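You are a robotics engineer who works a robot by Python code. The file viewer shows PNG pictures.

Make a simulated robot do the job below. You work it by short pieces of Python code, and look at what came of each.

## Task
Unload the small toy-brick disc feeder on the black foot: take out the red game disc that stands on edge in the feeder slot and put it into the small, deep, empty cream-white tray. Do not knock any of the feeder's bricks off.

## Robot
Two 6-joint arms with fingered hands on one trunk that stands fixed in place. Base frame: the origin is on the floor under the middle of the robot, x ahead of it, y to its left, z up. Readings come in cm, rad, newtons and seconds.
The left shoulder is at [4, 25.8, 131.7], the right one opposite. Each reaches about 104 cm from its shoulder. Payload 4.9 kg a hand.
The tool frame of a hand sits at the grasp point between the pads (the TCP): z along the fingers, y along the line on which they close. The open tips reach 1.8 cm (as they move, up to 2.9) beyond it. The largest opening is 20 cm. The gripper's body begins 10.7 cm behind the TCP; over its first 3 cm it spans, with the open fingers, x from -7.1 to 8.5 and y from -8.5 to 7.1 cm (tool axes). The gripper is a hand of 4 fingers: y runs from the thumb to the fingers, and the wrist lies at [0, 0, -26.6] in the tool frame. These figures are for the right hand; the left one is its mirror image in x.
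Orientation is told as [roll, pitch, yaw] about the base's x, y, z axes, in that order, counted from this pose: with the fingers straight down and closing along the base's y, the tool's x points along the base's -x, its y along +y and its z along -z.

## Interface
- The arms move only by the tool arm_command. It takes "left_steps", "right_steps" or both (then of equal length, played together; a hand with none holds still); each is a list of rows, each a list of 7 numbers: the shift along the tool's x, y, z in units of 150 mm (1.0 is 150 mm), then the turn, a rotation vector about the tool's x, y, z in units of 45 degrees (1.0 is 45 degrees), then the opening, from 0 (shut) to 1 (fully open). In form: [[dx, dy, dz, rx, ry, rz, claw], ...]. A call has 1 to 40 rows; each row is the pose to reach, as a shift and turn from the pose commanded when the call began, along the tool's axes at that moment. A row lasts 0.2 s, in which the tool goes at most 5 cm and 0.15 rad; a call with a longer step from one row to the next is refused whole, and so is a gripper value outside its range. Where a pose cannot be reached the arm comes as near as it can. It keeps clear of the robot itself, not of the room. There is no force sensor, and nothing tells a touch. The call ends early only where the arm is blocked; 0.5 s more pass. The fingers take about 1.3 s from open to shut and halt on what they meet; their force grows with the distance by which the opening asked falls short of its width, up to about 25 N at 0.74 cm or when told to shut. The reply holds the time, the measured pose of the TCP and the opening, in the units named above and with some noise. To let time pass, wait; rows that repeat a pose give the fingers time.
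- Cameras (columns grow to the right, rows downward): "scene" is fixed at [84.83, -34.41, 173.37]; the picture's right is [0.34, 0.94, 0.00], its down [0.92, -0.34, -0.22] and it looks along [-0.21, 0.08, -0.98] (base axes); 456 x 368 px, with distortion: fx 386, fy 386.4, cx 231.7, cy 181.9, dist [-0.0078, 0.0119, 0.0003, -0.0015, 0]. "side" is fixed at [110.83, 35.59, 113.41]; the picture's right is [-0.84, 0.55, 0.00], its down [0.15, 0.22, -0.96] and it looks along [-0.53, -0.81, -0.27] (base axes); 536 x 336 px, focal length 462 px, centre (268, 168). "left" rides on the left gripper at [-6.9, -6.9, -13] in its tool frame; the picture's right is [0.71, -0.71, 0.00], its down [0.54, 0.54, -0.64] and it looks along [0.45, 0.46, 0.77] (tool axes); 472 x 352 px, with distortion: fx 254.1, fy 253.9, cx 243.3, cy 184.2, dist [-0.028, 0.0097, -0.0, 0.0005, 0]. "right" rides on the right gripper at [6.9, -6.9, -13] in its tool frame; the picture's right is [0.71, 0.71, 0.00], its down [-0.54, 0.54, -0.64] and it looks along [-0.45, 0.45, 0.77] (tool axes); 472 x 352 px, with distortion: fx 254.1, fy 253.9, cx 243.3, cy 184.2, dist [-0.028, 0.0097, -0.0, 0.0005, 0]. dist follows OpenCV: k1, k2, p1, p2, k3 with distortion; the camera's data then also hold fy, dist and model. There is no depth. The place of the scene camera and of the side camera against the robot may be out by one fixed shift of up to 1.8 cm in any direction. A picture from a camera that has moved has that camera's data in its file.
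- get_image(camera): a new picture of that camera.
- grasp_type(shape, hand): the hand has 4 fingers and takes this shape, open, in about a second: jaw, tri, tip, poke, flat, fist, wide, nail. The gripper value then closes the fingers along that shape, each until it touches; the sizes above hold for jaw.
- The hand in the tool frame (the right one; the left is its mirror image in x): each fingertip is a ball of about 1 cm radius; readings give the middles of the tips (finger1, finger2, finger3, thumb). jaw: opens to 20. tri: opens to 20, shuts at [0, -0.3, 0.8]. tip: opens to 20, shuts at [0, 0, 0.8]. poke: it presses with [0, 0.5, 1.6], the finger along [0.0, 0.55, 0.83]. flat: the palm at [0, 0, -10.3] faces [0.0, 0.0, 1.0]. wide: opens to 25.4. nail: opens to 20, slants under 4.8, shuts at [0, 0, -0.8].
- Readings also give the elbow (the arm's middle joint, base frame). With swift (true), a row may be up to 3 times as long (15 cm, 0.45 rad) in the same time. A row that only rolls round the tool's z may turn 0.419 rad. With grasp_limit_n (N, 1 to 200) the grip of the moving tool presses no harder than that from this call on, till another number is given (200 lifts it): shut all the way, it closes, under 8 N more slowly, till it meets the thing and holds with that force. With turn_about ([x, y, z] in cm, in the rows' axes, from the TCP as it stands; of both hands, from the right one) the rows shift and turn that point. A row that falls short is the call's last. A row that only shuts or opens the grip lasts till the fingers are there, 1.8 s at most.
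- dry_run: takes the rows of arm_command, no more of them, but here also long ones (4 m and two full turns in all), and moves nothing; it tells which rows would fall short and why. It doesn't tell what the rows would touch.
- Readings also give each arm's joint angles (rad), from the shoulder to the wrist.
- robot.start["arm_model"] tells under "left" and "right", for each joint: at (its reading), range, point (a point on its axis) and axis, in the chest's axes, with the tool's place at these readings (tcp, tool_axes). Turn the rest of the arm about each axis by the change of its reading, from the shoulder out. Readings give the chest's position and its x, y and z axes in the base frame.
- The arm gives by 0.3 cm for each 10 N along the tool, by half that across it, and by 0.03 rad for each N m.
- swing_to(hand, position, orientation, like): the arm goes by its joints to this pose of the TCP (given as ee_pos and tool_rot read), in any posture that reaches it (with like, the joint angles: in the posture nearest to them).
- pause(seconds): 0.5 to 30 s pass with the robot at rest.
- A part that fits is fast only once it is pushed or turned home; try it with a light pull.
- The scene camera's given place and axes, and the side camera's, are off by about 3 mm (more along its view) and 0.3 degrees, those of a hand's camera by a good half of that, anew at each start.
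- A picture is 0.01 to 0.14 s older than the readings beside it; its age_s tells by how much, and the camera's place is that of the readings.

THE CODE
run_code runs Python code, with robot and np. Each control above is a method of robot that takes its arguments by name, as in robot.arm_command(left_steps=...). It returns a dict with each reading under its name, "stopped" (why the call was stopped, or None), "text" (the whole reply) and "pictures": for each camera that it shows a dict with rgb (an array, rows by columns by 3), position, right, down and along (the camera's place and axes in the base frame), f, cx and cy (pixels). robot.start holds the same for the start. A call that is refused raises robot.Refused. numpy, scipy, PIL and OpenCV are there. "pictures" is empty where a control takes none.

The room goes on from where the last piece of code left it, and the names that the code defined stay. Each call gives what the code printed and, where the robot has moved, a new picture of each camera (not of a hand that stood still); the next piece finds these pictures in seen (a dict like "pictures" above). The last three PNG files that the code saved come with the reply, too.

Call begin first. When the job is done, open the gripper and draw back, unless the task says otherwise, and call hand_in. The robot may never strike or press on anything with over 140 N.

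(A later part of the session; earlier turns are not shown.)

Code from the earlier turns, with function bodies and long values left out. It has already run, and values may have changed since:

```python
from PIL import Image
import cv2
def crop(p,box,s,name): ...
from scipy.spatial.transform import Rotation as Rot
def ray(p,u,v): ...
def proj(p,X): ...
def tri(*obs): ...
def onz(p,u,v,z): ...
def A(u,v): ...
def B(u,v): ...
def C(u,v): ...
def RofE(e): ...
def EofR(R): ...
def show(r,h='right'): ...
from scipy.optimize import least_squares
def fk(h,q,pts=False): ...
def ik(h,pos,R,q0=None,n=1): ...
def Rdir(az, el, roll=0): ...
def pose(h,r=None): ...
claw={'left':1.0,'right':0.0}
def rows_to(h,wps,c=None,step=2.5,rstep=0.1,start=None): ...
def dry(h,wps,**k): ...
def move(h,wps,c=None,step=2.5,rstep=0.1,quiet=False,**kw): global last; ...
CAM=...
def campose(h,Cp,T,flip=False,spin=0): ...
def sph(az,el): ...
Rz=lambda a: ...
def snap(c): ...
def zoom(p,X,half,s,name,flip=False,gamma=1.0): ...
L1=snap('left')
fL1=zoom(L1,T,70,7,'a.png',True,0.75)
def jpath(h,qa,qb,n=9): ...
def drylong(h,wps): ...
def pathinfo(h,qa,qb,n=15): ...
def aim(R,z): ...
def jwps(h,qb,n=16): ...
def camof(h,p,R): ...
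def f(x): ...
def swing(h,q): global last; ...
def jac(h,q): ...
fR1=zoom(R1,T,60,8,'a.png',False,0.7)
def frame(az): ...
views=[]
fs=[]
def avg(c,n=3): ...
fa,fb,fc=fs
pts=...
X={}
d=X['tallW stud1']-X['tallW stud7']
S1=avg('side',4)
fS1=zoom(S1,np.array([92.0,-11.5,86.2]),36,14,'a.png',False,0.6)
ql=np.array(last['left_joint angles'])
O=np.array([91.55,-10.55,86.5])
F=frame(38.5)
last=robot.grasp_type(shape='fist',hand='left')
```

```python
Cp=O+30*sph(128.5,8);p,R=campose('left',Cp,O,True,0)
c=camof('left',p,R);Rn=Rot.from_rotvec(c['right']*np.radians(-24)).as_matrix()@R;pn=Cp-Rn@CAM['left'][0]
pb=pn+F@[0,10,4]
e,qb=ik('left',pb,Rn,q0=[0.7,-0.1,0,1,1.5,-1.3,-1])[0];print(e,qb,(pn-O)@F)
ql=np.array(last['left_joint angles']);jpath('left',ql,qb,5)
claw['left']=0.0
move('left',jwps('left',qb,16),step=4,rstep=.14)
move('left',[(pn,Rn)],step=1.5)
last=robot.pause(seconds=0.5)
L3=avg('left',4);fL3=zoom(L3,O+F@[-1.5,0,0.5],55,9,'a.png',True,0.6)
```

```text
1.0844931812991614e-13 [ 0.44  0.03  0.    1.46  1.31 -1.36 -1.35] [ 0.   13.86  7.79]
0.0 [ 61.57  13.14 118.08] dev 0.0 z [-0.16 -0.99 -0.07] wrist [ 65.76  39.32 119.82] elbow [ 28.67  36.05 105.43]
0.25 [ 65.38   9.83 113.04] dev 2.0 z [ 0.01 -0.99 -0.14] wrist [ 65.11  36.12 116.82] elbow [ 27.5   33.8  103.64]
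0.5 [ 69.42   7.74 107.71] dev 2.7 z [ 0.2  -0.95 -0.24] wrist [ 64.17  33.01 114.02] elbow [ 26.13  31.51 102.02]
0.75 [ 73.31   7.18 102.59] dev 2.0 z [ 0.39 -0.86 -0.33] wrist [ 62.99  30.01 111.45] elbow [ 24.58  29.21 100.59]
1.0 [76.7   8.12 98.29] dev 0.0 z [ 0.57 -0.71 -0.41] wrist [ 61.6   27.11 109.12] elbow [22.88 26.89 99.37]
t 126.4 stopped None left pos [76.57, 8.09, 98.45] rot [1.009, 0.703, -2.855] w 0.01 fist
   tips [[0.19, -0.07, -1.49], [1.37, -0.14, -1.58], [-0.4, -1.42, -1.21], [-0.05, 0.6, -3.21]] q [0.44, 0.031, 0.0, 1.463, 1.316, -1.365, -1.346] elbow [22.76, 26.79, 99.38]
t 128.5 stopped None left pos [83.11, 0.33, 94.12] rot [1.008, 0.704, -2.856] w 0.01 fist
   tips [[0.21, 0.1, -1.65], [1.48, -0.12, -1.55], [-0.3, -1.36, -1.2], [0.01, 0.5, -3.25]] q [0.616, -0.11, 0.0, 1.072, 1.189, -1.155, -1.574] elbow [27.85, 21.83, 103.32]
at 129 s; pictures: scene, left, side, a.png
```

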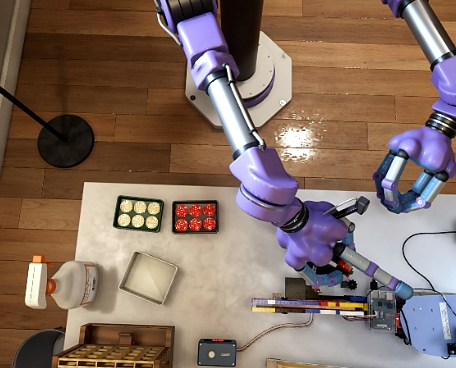

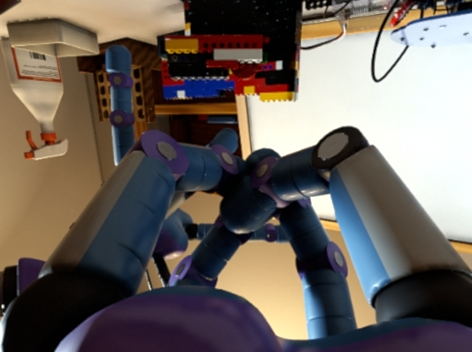

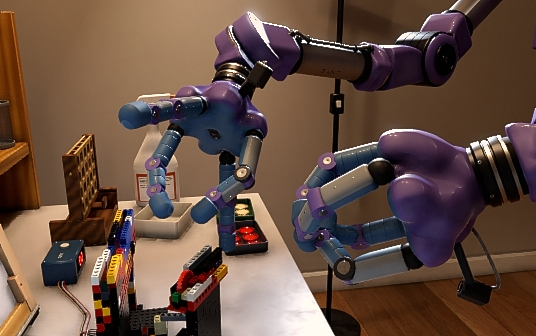

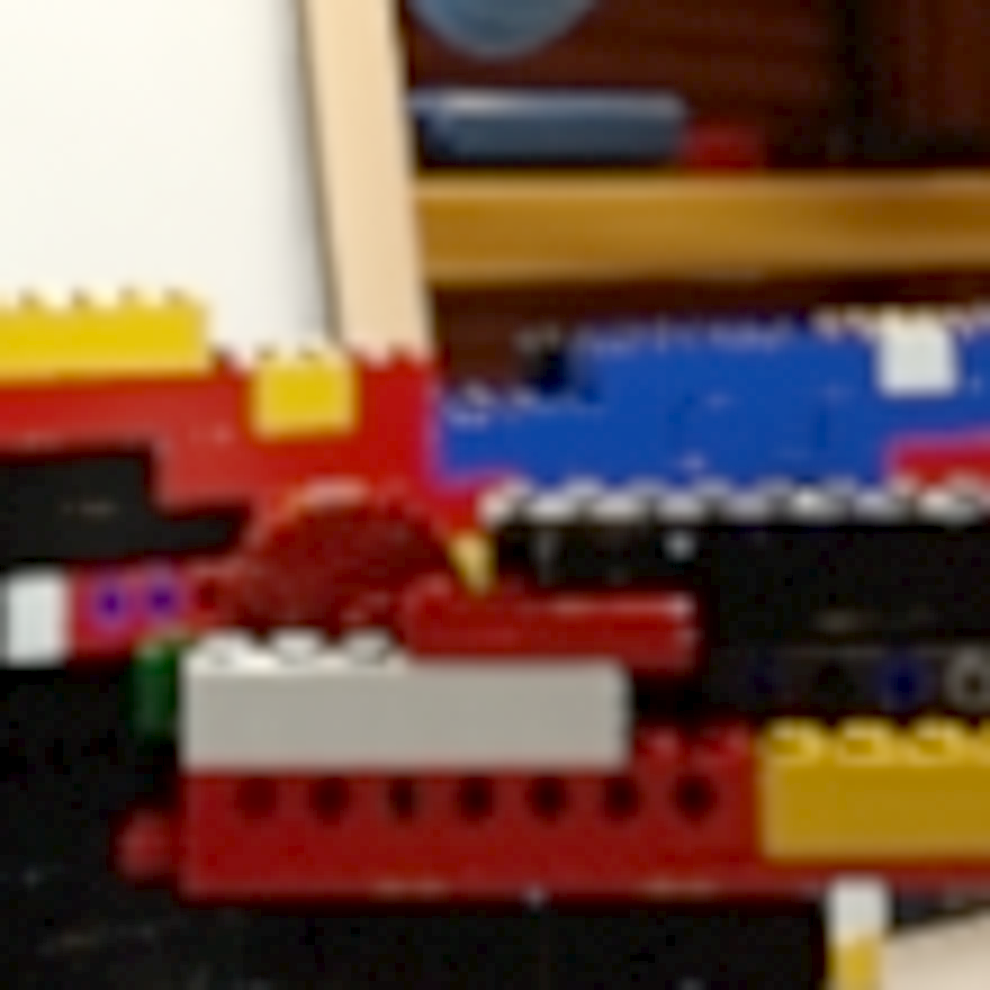

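```python
def grip(c,lim=None,n=1,h='right'):
    global last
    kw={} if lim is None else {'grasp_limit_n':lim}
    t0=last['time']
    last=robot.arm_command(**{h+'_steps':[[0,0,0,0,0,0,c]]*n},**kw);claw[h]=c
    print('c',c,'dt %.1f'%(last['time']-t0),last['stopped'],'w',last[h+'_width'],last[h+'_fingertips'])
def wait(s=0.5):
    global last
    last=robot.pause(seconds=s);print('   after pause w',last['right_width'],last['right_fingertips'])
grip(0.10,4);wait()
grip(0.075);wait()
Ra_=avg('right');Sa=avg('side');pr,Rr=pose('right')
fx=zoom(Ra_,pr,60,8,'a.png',False,0.7);fy=zoom(Sa,pr,50,10,'b.png',False,0.6)
grip(0.0);wait();wait(1)
Rb_=avg('right');zoom(Rb_,pr,60,8,'c.png',False,0.7)
grip(0.075);wait()
```

```text
c 0.1 dt 1.1 None w 2.17 [[13.91, 0.03, -0.65], [0.04, 1.56, 0.62], [-13.98, 0.04, -0.76], [-0.04, -1.71, 0.6]]
   after pause w 2.02 [[14.54, -0.01, -1.34], [-0.02, 1.85, 0.78], [-14.58, 0.03, -1.35], [-0.03, -2.02, 0.82]]
c 0.075 dt 0.9 None w 1.53 [[14.54, -0.01, -1.34], [0.01, 1.75, 0.81], [-14.68, 0.03, -1.43], [-0.03, -1.67, 0.8]]
   after pause w 1.61 [[14.54, -0.01, -1.34], [0.01, 1.75, 0.81], [-14.68, 0.03, -1.43], [0.0, -1.85, 0.8]]
c 0.0 dt 1.1 None w 0.0 [[14.2, -0.02, -0.89], [-0.06, 0.72, 0.94], [-14.15, 0.0, -1.01], [-0.02, -0.78, 0.97]]
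   after pause w 0.0 [[12.96, 0.03, -0.13], [-0.06, 0.72, 0.94], [-12.97, 0.03, 0.03], [-0.02, -0.78, 0.97]]
   after pause w 0.0 [[12.96, 0.03, -0.13], [-0.06, 0.72, 0.94], [-13.11, 0.0, -0.11], [-0.02, -0.78, 0.97]]
c 0.075 dt 2.3 None w 1.44 [[14.49, 0.01, -1.29], [-0.04, 1.63, 0.85], [-14.02, -0.02, -0.81], [0.03, -1.68, 0.83]]
   after pause w 1.44 [[14.49, 0.01, -1.29], [-0.04, 1.63, 0.85], [-13.69, -0.01, -0.67], [0.03, -1.68, 0.83]]
at 138 s; pictures: scene, right, side, a.png, b.png, c.png
```

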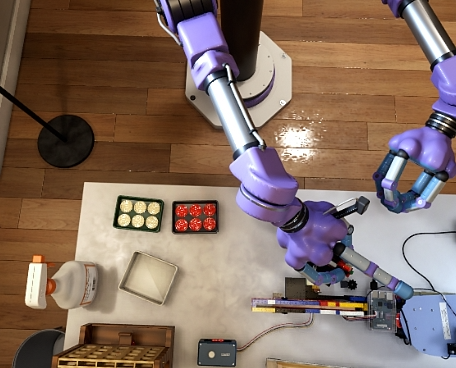

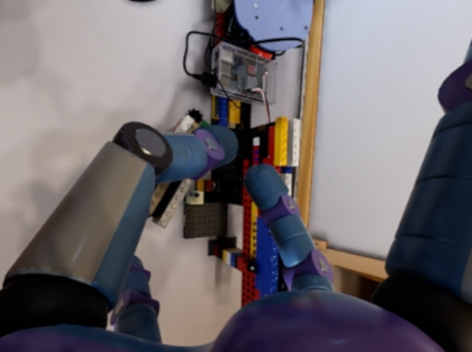

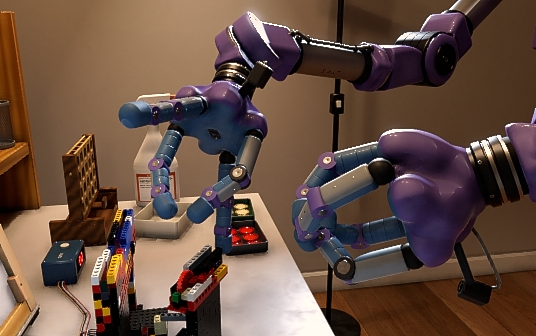

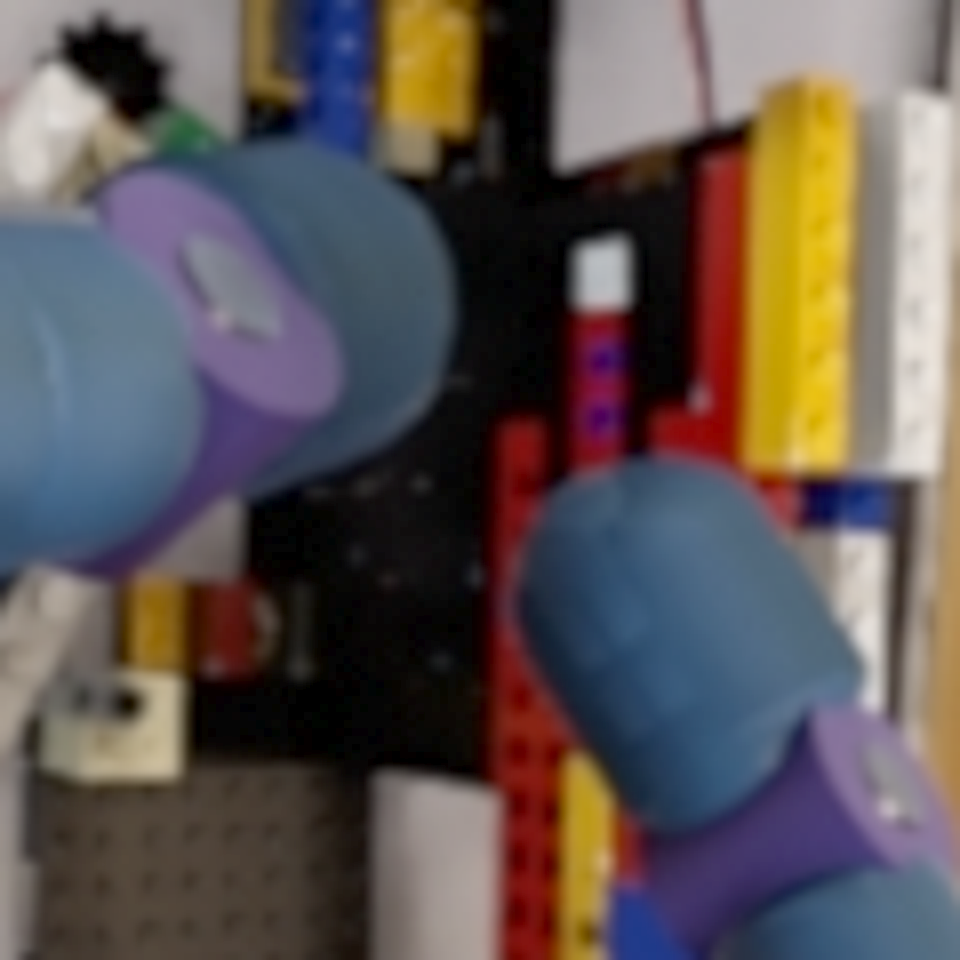

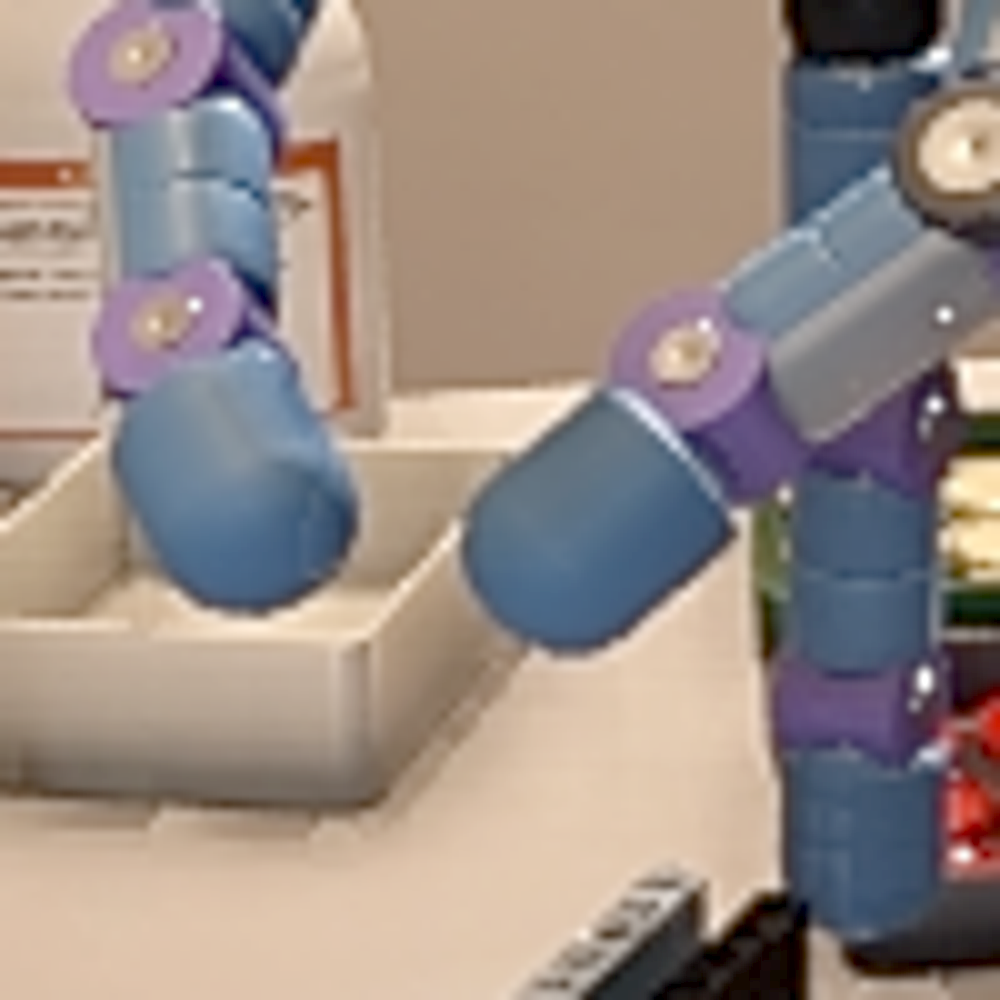

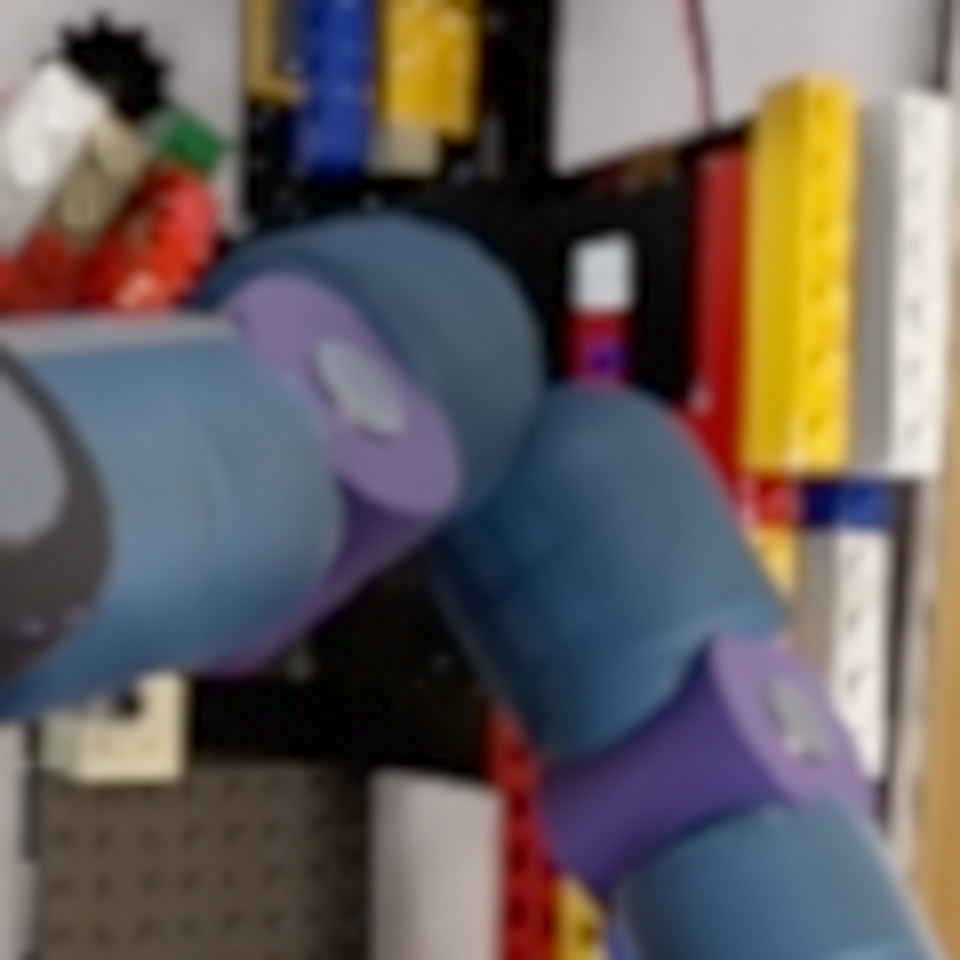

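```python
obs={
'lowW_fn':[fa(680,152),fb(437,157),fc(422,127),fR1(428,192),fS1(612,762),fL3(185,668)],
'lowW_ff':[fb(483,197),fc(475,165),fS1(535,752)],
'lowW_fnb':[fS1(618,850),fL3(185,768)],
'lowW_rn':[fL3(628,668),fS1(884,480),fa(228,258)],
'lowW_s2':[fa(605,215),fb(418,250),fc(392,222),fL3(297,642)],
'red_fn':[fa(520,222),fb(362,325),fc(330,297),fL3(410,600)],
'green_s':[fb(555,215),fc(555,203),fR1(530,255),fS1(385,720),fL3(162,645)],
'tall_fn':[fa(535,492),fb(492,492),fc(480,478),fR1(457,448),fS1(565,368),fL3(483,520)],
'tall_ff':[fa(556,572),fb(548,535),fc(532,520),fR1(495,483),fS1(480,358)],
'tall_s1':[fa(510,548),fb(497,535),fc(487,530),fS1(540,330)],
'tall_s7':[fa(66,738),fb(300,882),fc(265,922)],
'tall_rn':[fS1(880,68),fR1(205,800)],
'farblk':[fc(612,315),fR1(565,345),fS1(298,665)],
'tan_s':[fa(660,268),fb(485,238),fc(478,210)],
'tan_ff':[fS1(450,762),fc(515,205),fb(515,235)],
}
def kind(p):
    if p['f']>400:return 'side'
    if p['f']>300:return 'scene'
    return 'left' if (p is L3 or p is L1 or p.get('hand')=='left') else 'right'
def corr(p,x):
    # x: shift (camera axes) and turn (camera axes)
    M=np.stack([p['right'],p['down'],p['along']],1);M2=M@Rot.from_rotvec(x[3:6]).as_matrix()
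    q=dict(p);q['position']=p['position']+M@x[:3];q['right'],q['down'],q['along']=M2.T;return q
names=list(obs);plist=[]
for k in names:
    for o in obs[k]:
        if not any(o[0] is p for p in plist):plist.append(o[0])
def unpack(x):
    mo={'right':x[:6],'left':x[6:12],'side':x[12:18]};pv_=x[18:18+3*len(plist)].reshape(-1,3);Xs=x[18+3*len(plist):].reshape(-1,3)
    cams=[corr(p,mo[kind(p)]+np.r_[0,0,0,pv_[i]]) for i,p in enumerate(plist)]
    return mo,pv_,Xs,cams
def res(x):
    mo,pv_,Xs,cams=unpack(x);r=[]
    for j,k in enumerate(names):
        for p,u,v in obs[k]:
            i=[t for t,pp in enumerate(plist) if pp is p][0];r+=list((proj(cams[i],Xs[j])[0]-[u,v])/0.8)
    for k in ['right','left']:r+=list(mo[k][:3]/0.15)+list(mo[k][3:]/0.003)
    r+=list(mo['side'][:3]/1.0)+list(mo['side'][3:]/0.005)+list(pv_.ravel()/0.003)
    return np.array(r)
x0=np.r_[np.zeros(18+3*len(plist)),np.concatenate([tri(*obs[k])[0] for k in names])]
s=least_squares(res,x0,loss='soft_l1');mo,pv_,Xs,cams=unpack(s.x)
print('rms',np.sqrt(np.mean(s.fun**2)));print({k:v.round(3).tolist() for k,v in mo.items()})
XB=dict(zip(names,Xs))
for k in names:print(k,(XB[k]-O)@F)
for k1,k2 in [('tall_s1','tall_s7'),('lowW_fn','lowW_rn'),('tall_fn','tall_rn')]:
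    d=XB[k1]-XB[k2];print(np.degrees(np.arctan2(d[1],d[0])),np.linalg.norm(d))
```

```text
rms 0.5795645810212575
{'right': [0.237, -0.193, 0.03, -0.0, 0.002, 0.0], 'left': [-0.15, 0.036, -0.014, -0.001, -0.001, -0.0], 'side': [0.784, 0.043, -0.318, -0.0, 0.001, -0.001]}
lowW_fn [ 1.82  1.92 -1.1 ]
lowW_ff [ 1.84  1.15 -1.19]
lowW_fnb [ 1.76  1.91 -2.07]
lowW_rn [-3.2   2.13 -1.14]
lowW_s2 [ 0.57  1.65 -0.84]
red_fn [-0.72  1.95 -0.37]
green_s [ 2.16  0.1  -1.11]
tall_fn [-1.64 -0.35  0.25]
tall_ff [-1.68 -1.16  0.34]
tall_s1 [-2.09 -0.71  0.35]
tall_s7 [-6.9  -0.74  0.34]
tall_rn [-8.11 -0.23  0.3 ]
farblk [ 1.39 -1.18 -1.11]
tan_s [ 1.44  0.79 -1.26]
tan_ff [ 1.84  0.41 -1.43]
38.83283421800813 4.802792119871605
36.144945786485756 5.022364746760308
37.44564266807471 6.468007881629794
at 138 s; pictures: none, as the robot has not moved
```

```python
def cam(p):
    for i,pp in enumerate(plist):
        if pp is p:return cams[i]
    return corr(p,mo[kind(p)])
W=lambda v:O+np.atleast_2d(v)@F.T
def overlay(p,Xc,half,s,curves,flip=False,gamma=0.6,rot=None):
    c=cam(p);u,v=proj(c,Xc)[0];u0,v0=int(round(u-half)),int(round(v-half))
    a=np.array(Image.fromarray(p['rgb']).crop((u0,v0,u0+2*half,v0+2*half)).resize((2*half*s,2*half*s),Image.BICUBIC))
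    a=np.ascontiguousarray((255*(a/255.)**gamma).astype(np.uint8))
    for Xw,col in curves:
        q=(proj(c,Xw)-[u0,v0]+.5)*s-.5
        cv2.polylines(a,[np.round(q).astype(np.int32)],False,col,1,cv2.LINE_AA)
    return a[::-1,::-1] if flip else a
def disc(c,r,t):
    th=np.linspace(-0.2,np.pi+0.2,40)
    return [(W(np.stack([c[0]+r*np.cos(th),np.full(40,c[1]+sg*t/2),c[2]+r*np.sin(th)],1)),col) for sg,col in [(1,(0,255,0)),(-1,(0,255,255))]]
def boxtop(a0,a1,n0,n1,h,col=(255,255,0)):
    return [(W([[a0,n0,h],[a1,n0,h],[a1,n1,h],[a0,n1,h],[a0,n0,h]]),col)]
dc=[0.2,0.03,-1.25];cur=disc(dc,1.55,0.7)
ims=[overlay(views[0],W([0,0,-.5])[0],32,8,cur),overlay(views[1],W([0,0,-.5])[0],32,8,cur),overlay(views[2],W([0,0,-.5])[0],32,8,cur),overlay(S1,W([0,0,-.5])[0],20,13,cur)[:512,:512],overlay(L3,W([0,0,-.5])[0],26,10,cur,True)[:512,:512],overlay(L1,W([0,0,-.5])[0],20,13,cur,True)[:512,:512]]
Image.fromarray(np.vstack([np.hstack(ims[:3]),np.hstack(ims[3:])])).save('a.png')
```

```text
at 138 s; pictures: a.png
```

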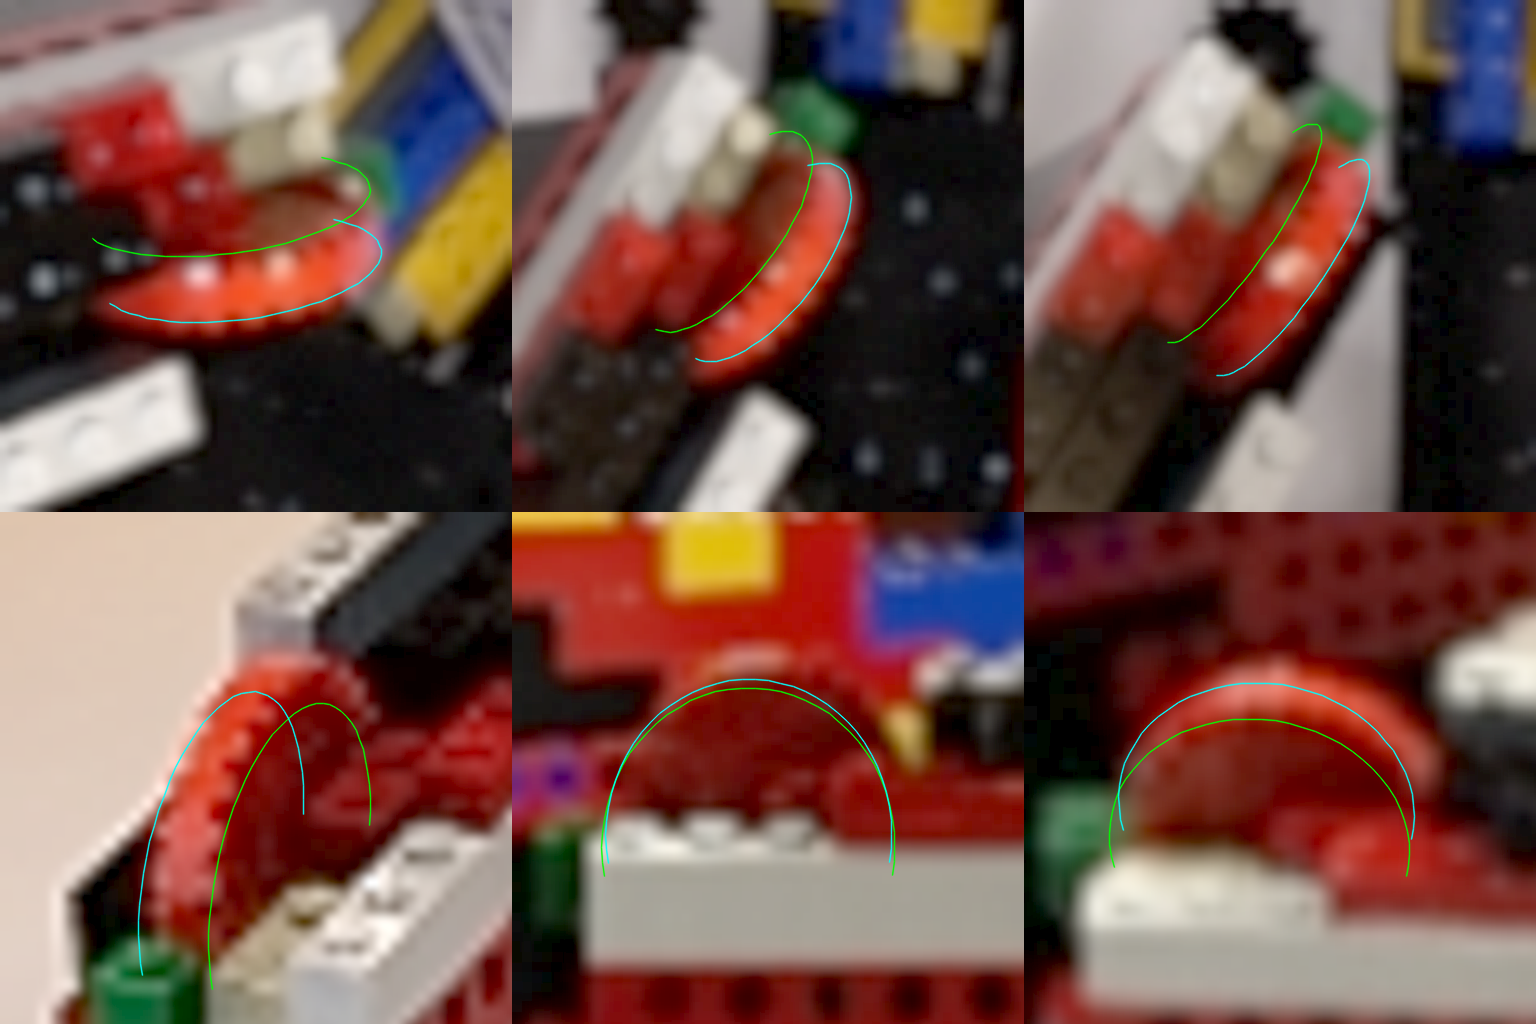

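```python
dc=[-0.02,-0.05,-1.1];cur=disc(dc,1.6,0.65)
ims=[overlay(views[0],W([0,0,-.5])[0],32,8,cur),overlay(views[1],W([0,0,-.5])[0],32,8,cur),overlay(views[2],W([0,0,-.5])[0],32,8,cur),overlay(S1,W([0,0,-.5])[0],20,13,cur)[:512,:512],overlay(L3,W([0,0,-.5])[0],26,10,cur,True)[:512,:512],overlay(L1,W([0,0,-.5])[0],20,13,cur,True)[:512,:512]]
Image.fromarray(np.vstack([np.hstack(ims[:3]),np.hstack(ims[3:])])).save('a.png')
for az,el in [(38.5,40),(38.5,43),(38.5,45),(36,45),(36,47)]:
    R=Rdir(az,el,180);p=W([0.4,-0.05,0.25])[0]-0.8*R[:,2]
    print(az,el,ik('right',p,R,q0=last['right_joint angles'])[0],'low finger',(p+R@[-14.6,0,-1.35]-O)@F,(p+R@[-13,0,0]-O)@F)
```

```text
38.5 40 (np.float64(2.432883218607927e-14), array([ 0.97, -0.03,  0.  ,  0.46,  0.92, -0.93,  0.84])) low finger [-10.63  -0.05  -9.55] [-8.57 -0.05 -9.19]
38.5 43 (np.float64(2.0785008540725978e-13), array([ 1.02, -0.04,  0.  ,  0.39,  0.87, -0.94,  0.88])) low finger [-11.13  -0.05  -8.96] [-9.05 -0.05 -8.71]
38.5 45 (np.float64(1.2483313747304532e-13), array([ 1.07, -0.04,  0.  ,  0.31,  0.84, -0.94,  0.89])) low finger [-11.44  -0.05  -8.55] [-9.36 -0.05 -8.38]
36 45 (np.float64(6.192225512395453e-14), array([ 1.01, -0.05,  0.  ,  0.43,  0.78, -0.96,  0.99])) low finger [-11.43   0.47  -8.55] [-9.35  0.38 -8.38]
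36 47 (np.float64(4.388349133659347e-14), array([ 1.06, -0.06,  0.  ,  0.35,  0.75, -0.96,  1.  ])) low finger [-11.73   0.48  -8.13] [-9.64  0.39 -8.03]
at 138 s; pictures: a.png
```

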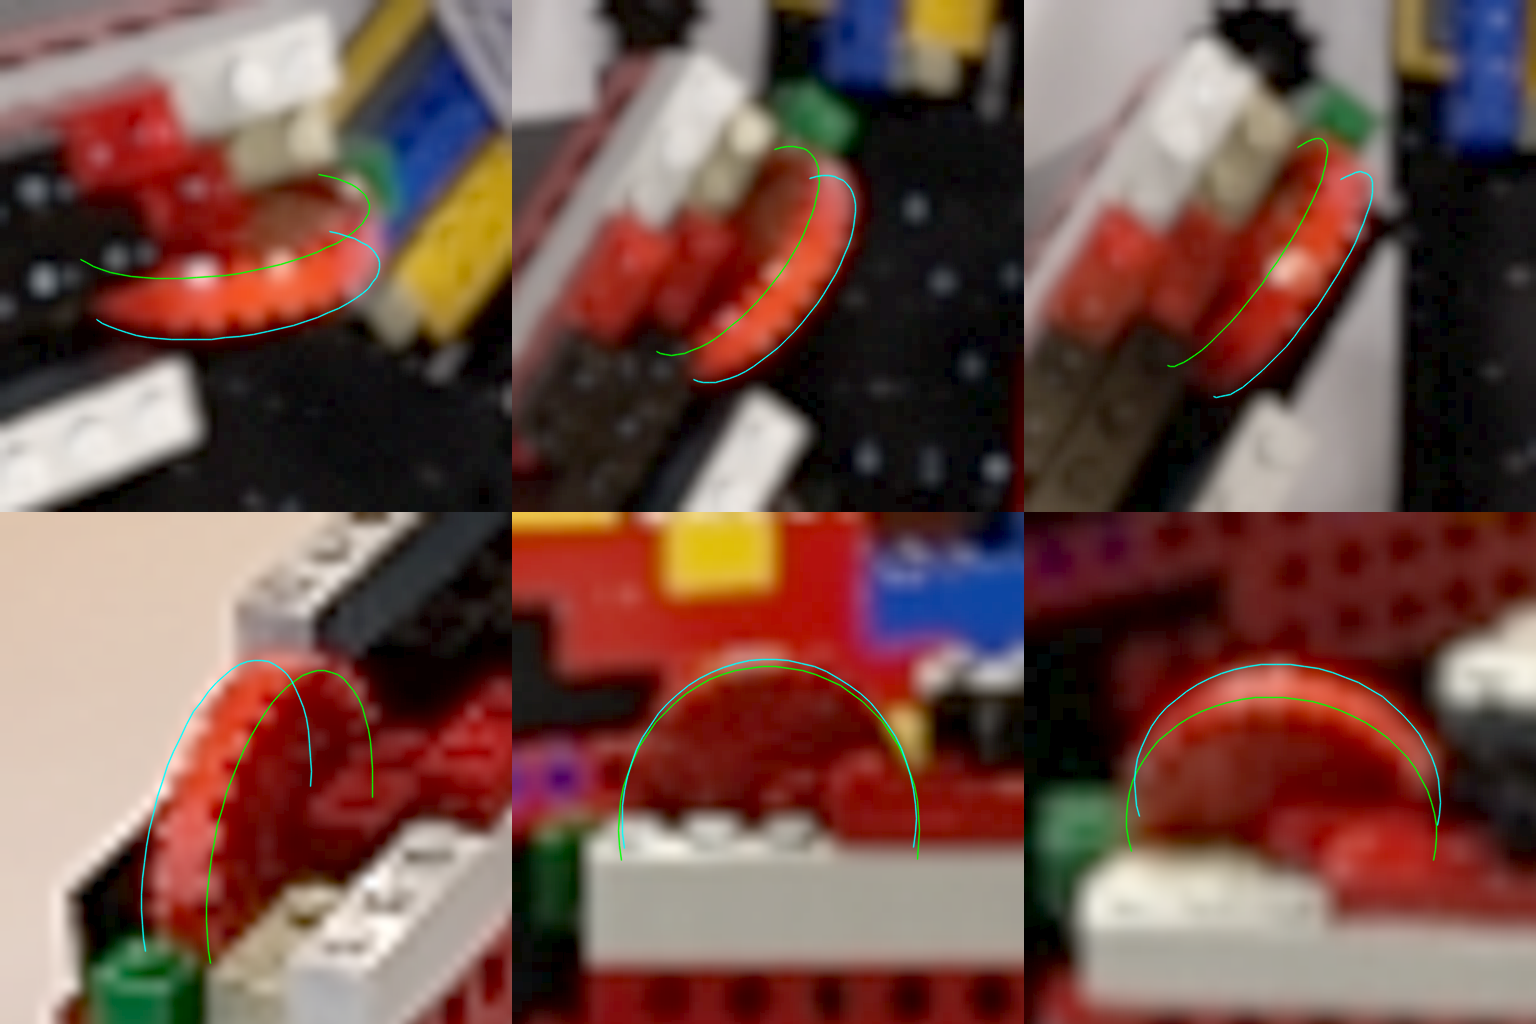

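```python
def tric(*o):
    X,e=tri(*[(cam(p),u,v) for p,u,v in o]);return (X-O)@F,e
print('inner red near-front',tric(fa(578,288),fb(425,315),fc(405,295)))
print('inner red stud',tric(fa(545,322),fb(440,350),fc(412,335)))
print('inner red S',tric(fa(578,288),fb(425,315),fc(405,295),fS1(625,580)))
Rg=Rdir(38,44,180)
def tcp_for(v,R=None):
    R=Rg if R is None else R
    return W(v)[0]-0.82*R[:,2]
def tipsF(r=None):
    r=r or last;p,R=pose('right',r);return (p+np.array(r['right_fingertips'])@R.T-O)@F
grip(0.08,200);wait()
move('right',[(tcp_for([-0.8,-0.04,5.5]),Rg),(tcp_for([0.55,-0.04,2.5]),Rg)],step=0.7,rstep=.03)
wait(0.7);print(tipsF())
def circ(p,X,r):
    c=cam(p);d=X-c['position'];d/=np.linalg.norm(d);e1=np.cross(d,[0,0,1.]);e1/=np.linalg.norm(e1);e2=np.cross(d,e1);th=np.linspace(0,2*np.pi,40)
    return X+r*(np.outer(np.cos(th),e1)+np.outer(np.sin(th),e2))
def look(center=(0.2,0,0.8),wide=True,discs=True):
    global Rn_,Sn_,Ln_
    Rn_=avg('right');Sn_=avg('side');Ln_=avg('left');Ln_['hand']='left'
    t=W(tipsF()[[1,3]]);Xc=W(center)[0];ims=[]
    for p,half,s,fl in [(Rn_,50,7,False),(Sn_,35,10,False),(Ln_,35,10,True)]:
        cur=(disc(dc,1.6,0.65) if discs else [])+[(circ(p,x,1.0),(255,0,255)) for x in t]
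        ims.append(overlay(p,Xc,half,s,cur,fl))
    Image.fromarray(np.hstack(ims[:2])).save('a.png');Image.fromarray(np.ascontiguousarray(ims[2])).save('b.png')
    if wide:Image.fromarray(np.ascontiguousarray(overlay(Ln_,W([-6,0,0])[0],70,6,[],True))).save('c.png')
look()
```

```text
inner red near-front (array([-0.1 ,  1.17, -0.61]), [0.06, 0.05, 0.01])
inner red stud (array([-0.35,  0.78, -0.84]), [0.05, 0.09, 0.04])
inner red S (array([-0.07,  1.13, -0.68]), [0.05, 0.06, 0.03, 0.04])
c 0.08 dt 0.7 None w 1.62 [[14.49, 0.01, -1.29], [-0.03, 1.84, 0.77], [-14.52, 0.04, -1.27], [0.02, -1.77, 0.78]]
   after pause w 1.62 [[14.49, 0.01, -1.29], [-0.03, 1.84, 0.77], [-14.58, -0.02, -1.29], [0.02, -1.77, 0.78]]
t 141.1 stopped None right pos [91.44, -10.43, 89.59] rot [-0.013, 0.804, -2.479] w 1.62 tip
   tips [[14.49, 0.01, -1.29], [-0.03, 1.84, 0.77], [-14.58, -0.02, -1.29], [0.02, -1.77, 0.78]] q [0.997, -0.044, 0.0, 0.501, 0.841, -1.044, 0.991] elbow [37.04, -24.21, 114.2]
   after pause w 1.62 [[14.49, 0.01, -1.29], [-0.03, 1.84, 0.77], [-14.58, -0.02, -1.29], [0.02, -1.77, 0.78]]
[[  9.11   0.04  14.4 ]
 [  0.51  -1.68   2.5 ]
 [-11.06   0.26  -6.53]
 [  0.56   1.93   2.56]]
at 142 s; pictures: scene, right, side, a.png, b.png, c.png
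```

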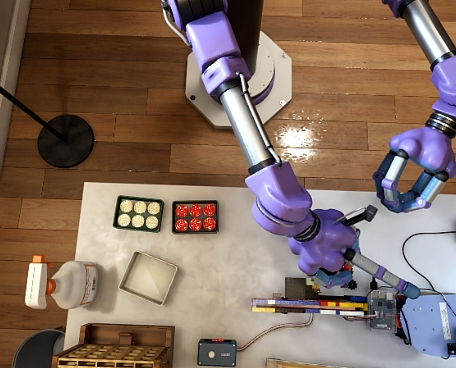

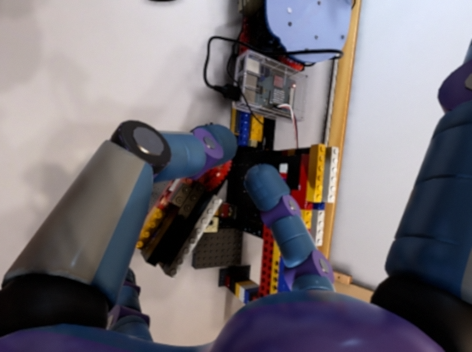

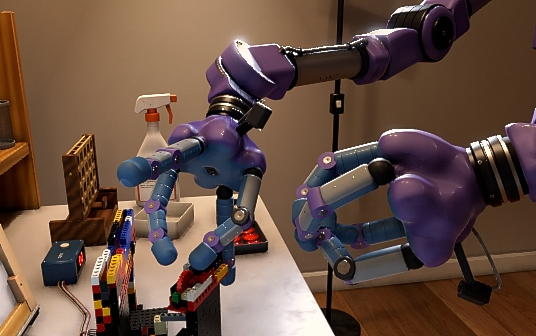

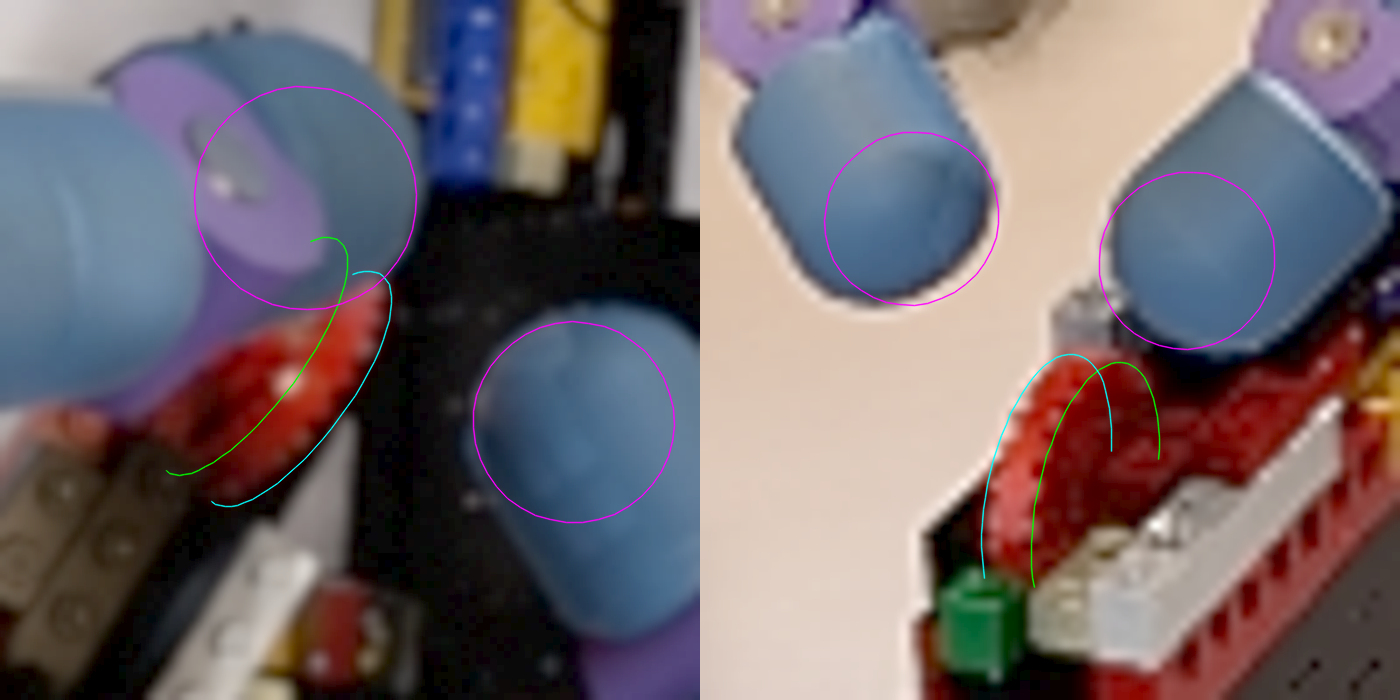

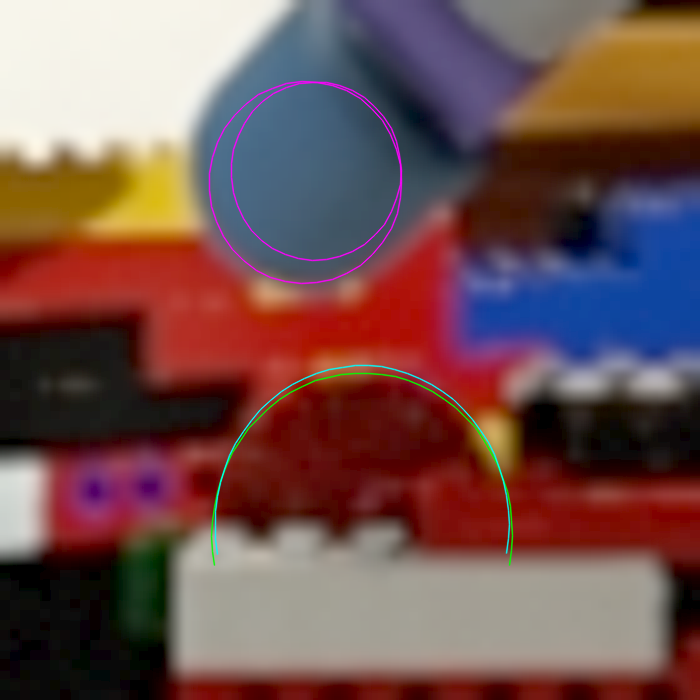

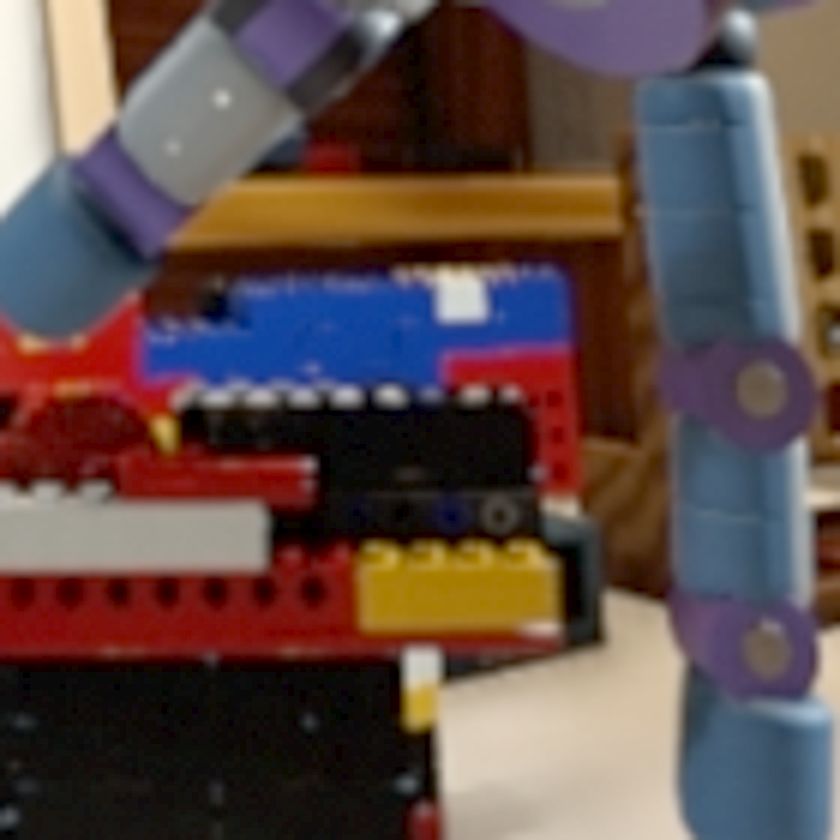

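```python
def mid():return tipsF()[[1,3]].mean(0)
def nudge(dF,step=0.3,hold=1,**kw):
    global last
    p,R=pose('right');d=R.T@(F@np.array(dF,float));n=max(1,int(np.ceil(np.linalg.norm(d)/step)))
    rows=[list(d*k/n/15)+[0,0,0,claw['right']] for k in range(1,n+1)];rows+=[rows[-1]]*hold
    last=robot.arm_command(right_steps=[[float(x) for x in r] for r in rows],**kw)
    print('stopped',last['stopped'],'mid',mid(),'w',last['right_width'],'rot',last['right_tool_rot'])
nudge(np.array([0.55,-0.04,2.2])-mid())
nudge(np.array([0.55,-0.04,1.0])-mid())
wait();print(tipsF());look((0.2,0,0.3),False)
```

```text
stopped None mid [ 0.57 -0.25  2.32] w 1.62 rot [-0.011, 0.804, -2.479]
stopped None mid [0.46 0.15 1.06] w 1.62 rot [-0.011, 0.804, -2.479]
   after pause w 1.62 [[14.49, 0.01, -1.29], [-0.03, 1.84, 0.77], [-14.58, -0.02, -1.29], [0.02, -1.77, 0.78]]
[[  9.02   0.06  12.92]
 [  0.43  -1.66   1.02]
 [-11.15   0.28  -8.01]
 [  0.47   1.95   1.08]]
at 145 s; pictures: scene, right, side, a.png, b.png
```

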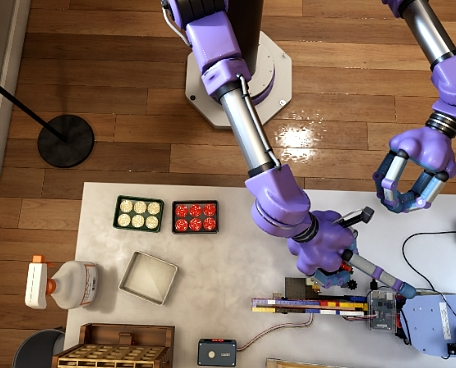

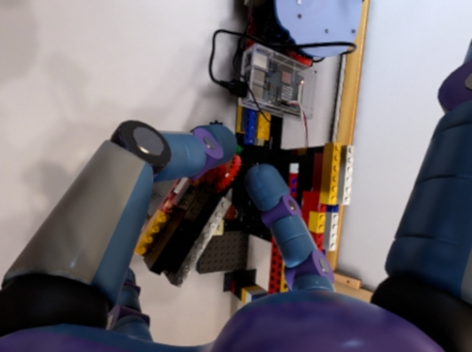

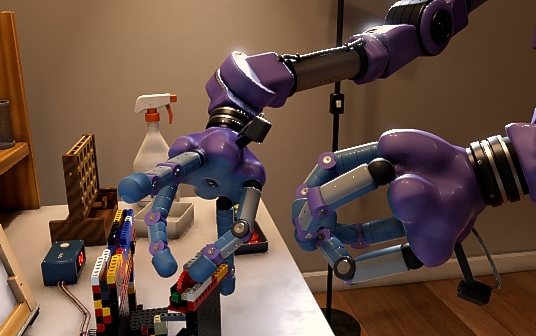

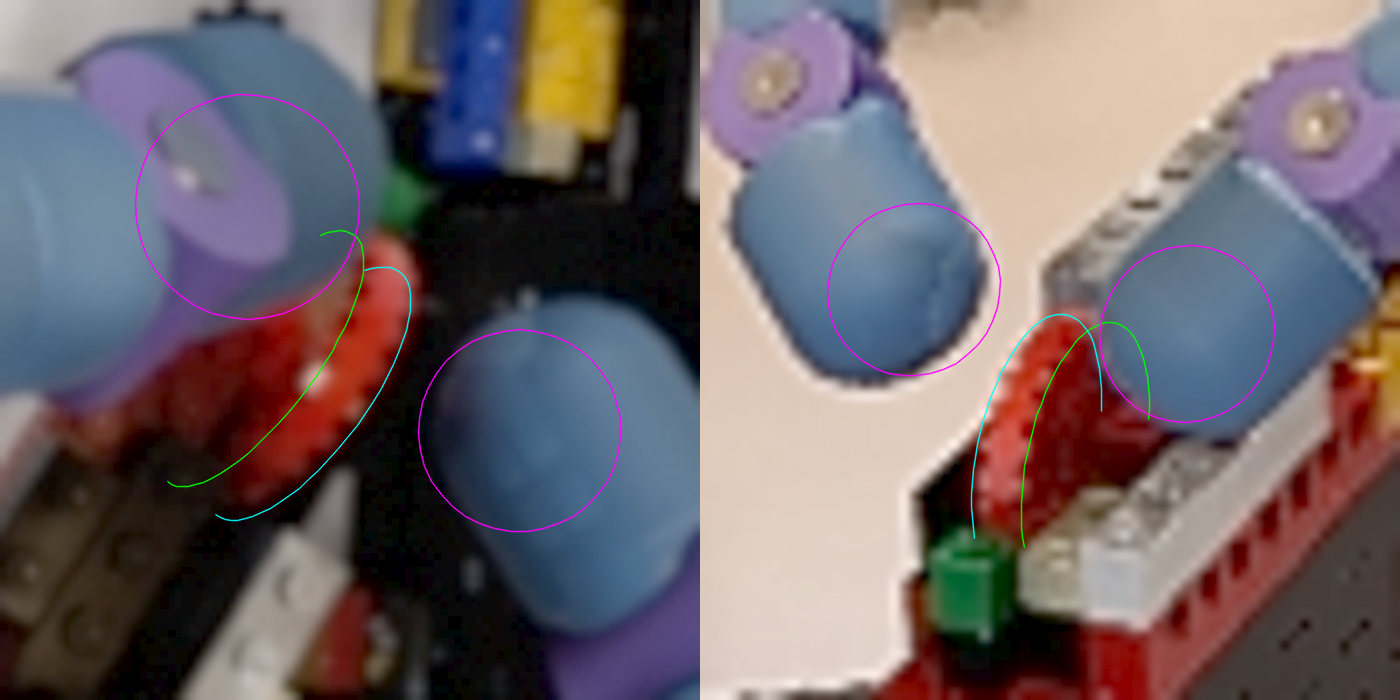

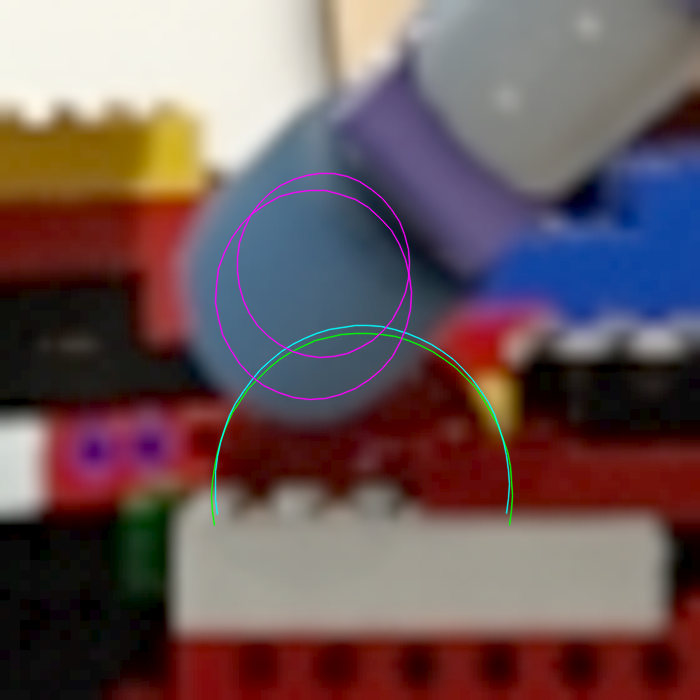

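```python
nudge([0,-0.1,-0.45],step=0.15)
wait();print(tipsF());look((0.2,0,0.0),False)
```

```text
stopped None mid [0.47 0.05 0.6 ] w 1.62 rot [-0.011, 0.804, -2.479]
   after pause w 1.62 [[14.49, 0.01, -1.29], [-0.03, 1.84, 0.77], [-14.58, -0.02, -1.29], [0.02, -1.77, 0.78]]
[[  9.03  -0.02  12.45]
 [  0.44  -1.75   0.55]
 [-11.14   0.2   -8.48]
 [  0.48   1.86   0.61]]
at 147 s; pictures: scene, right, side, a.png, b.png
```

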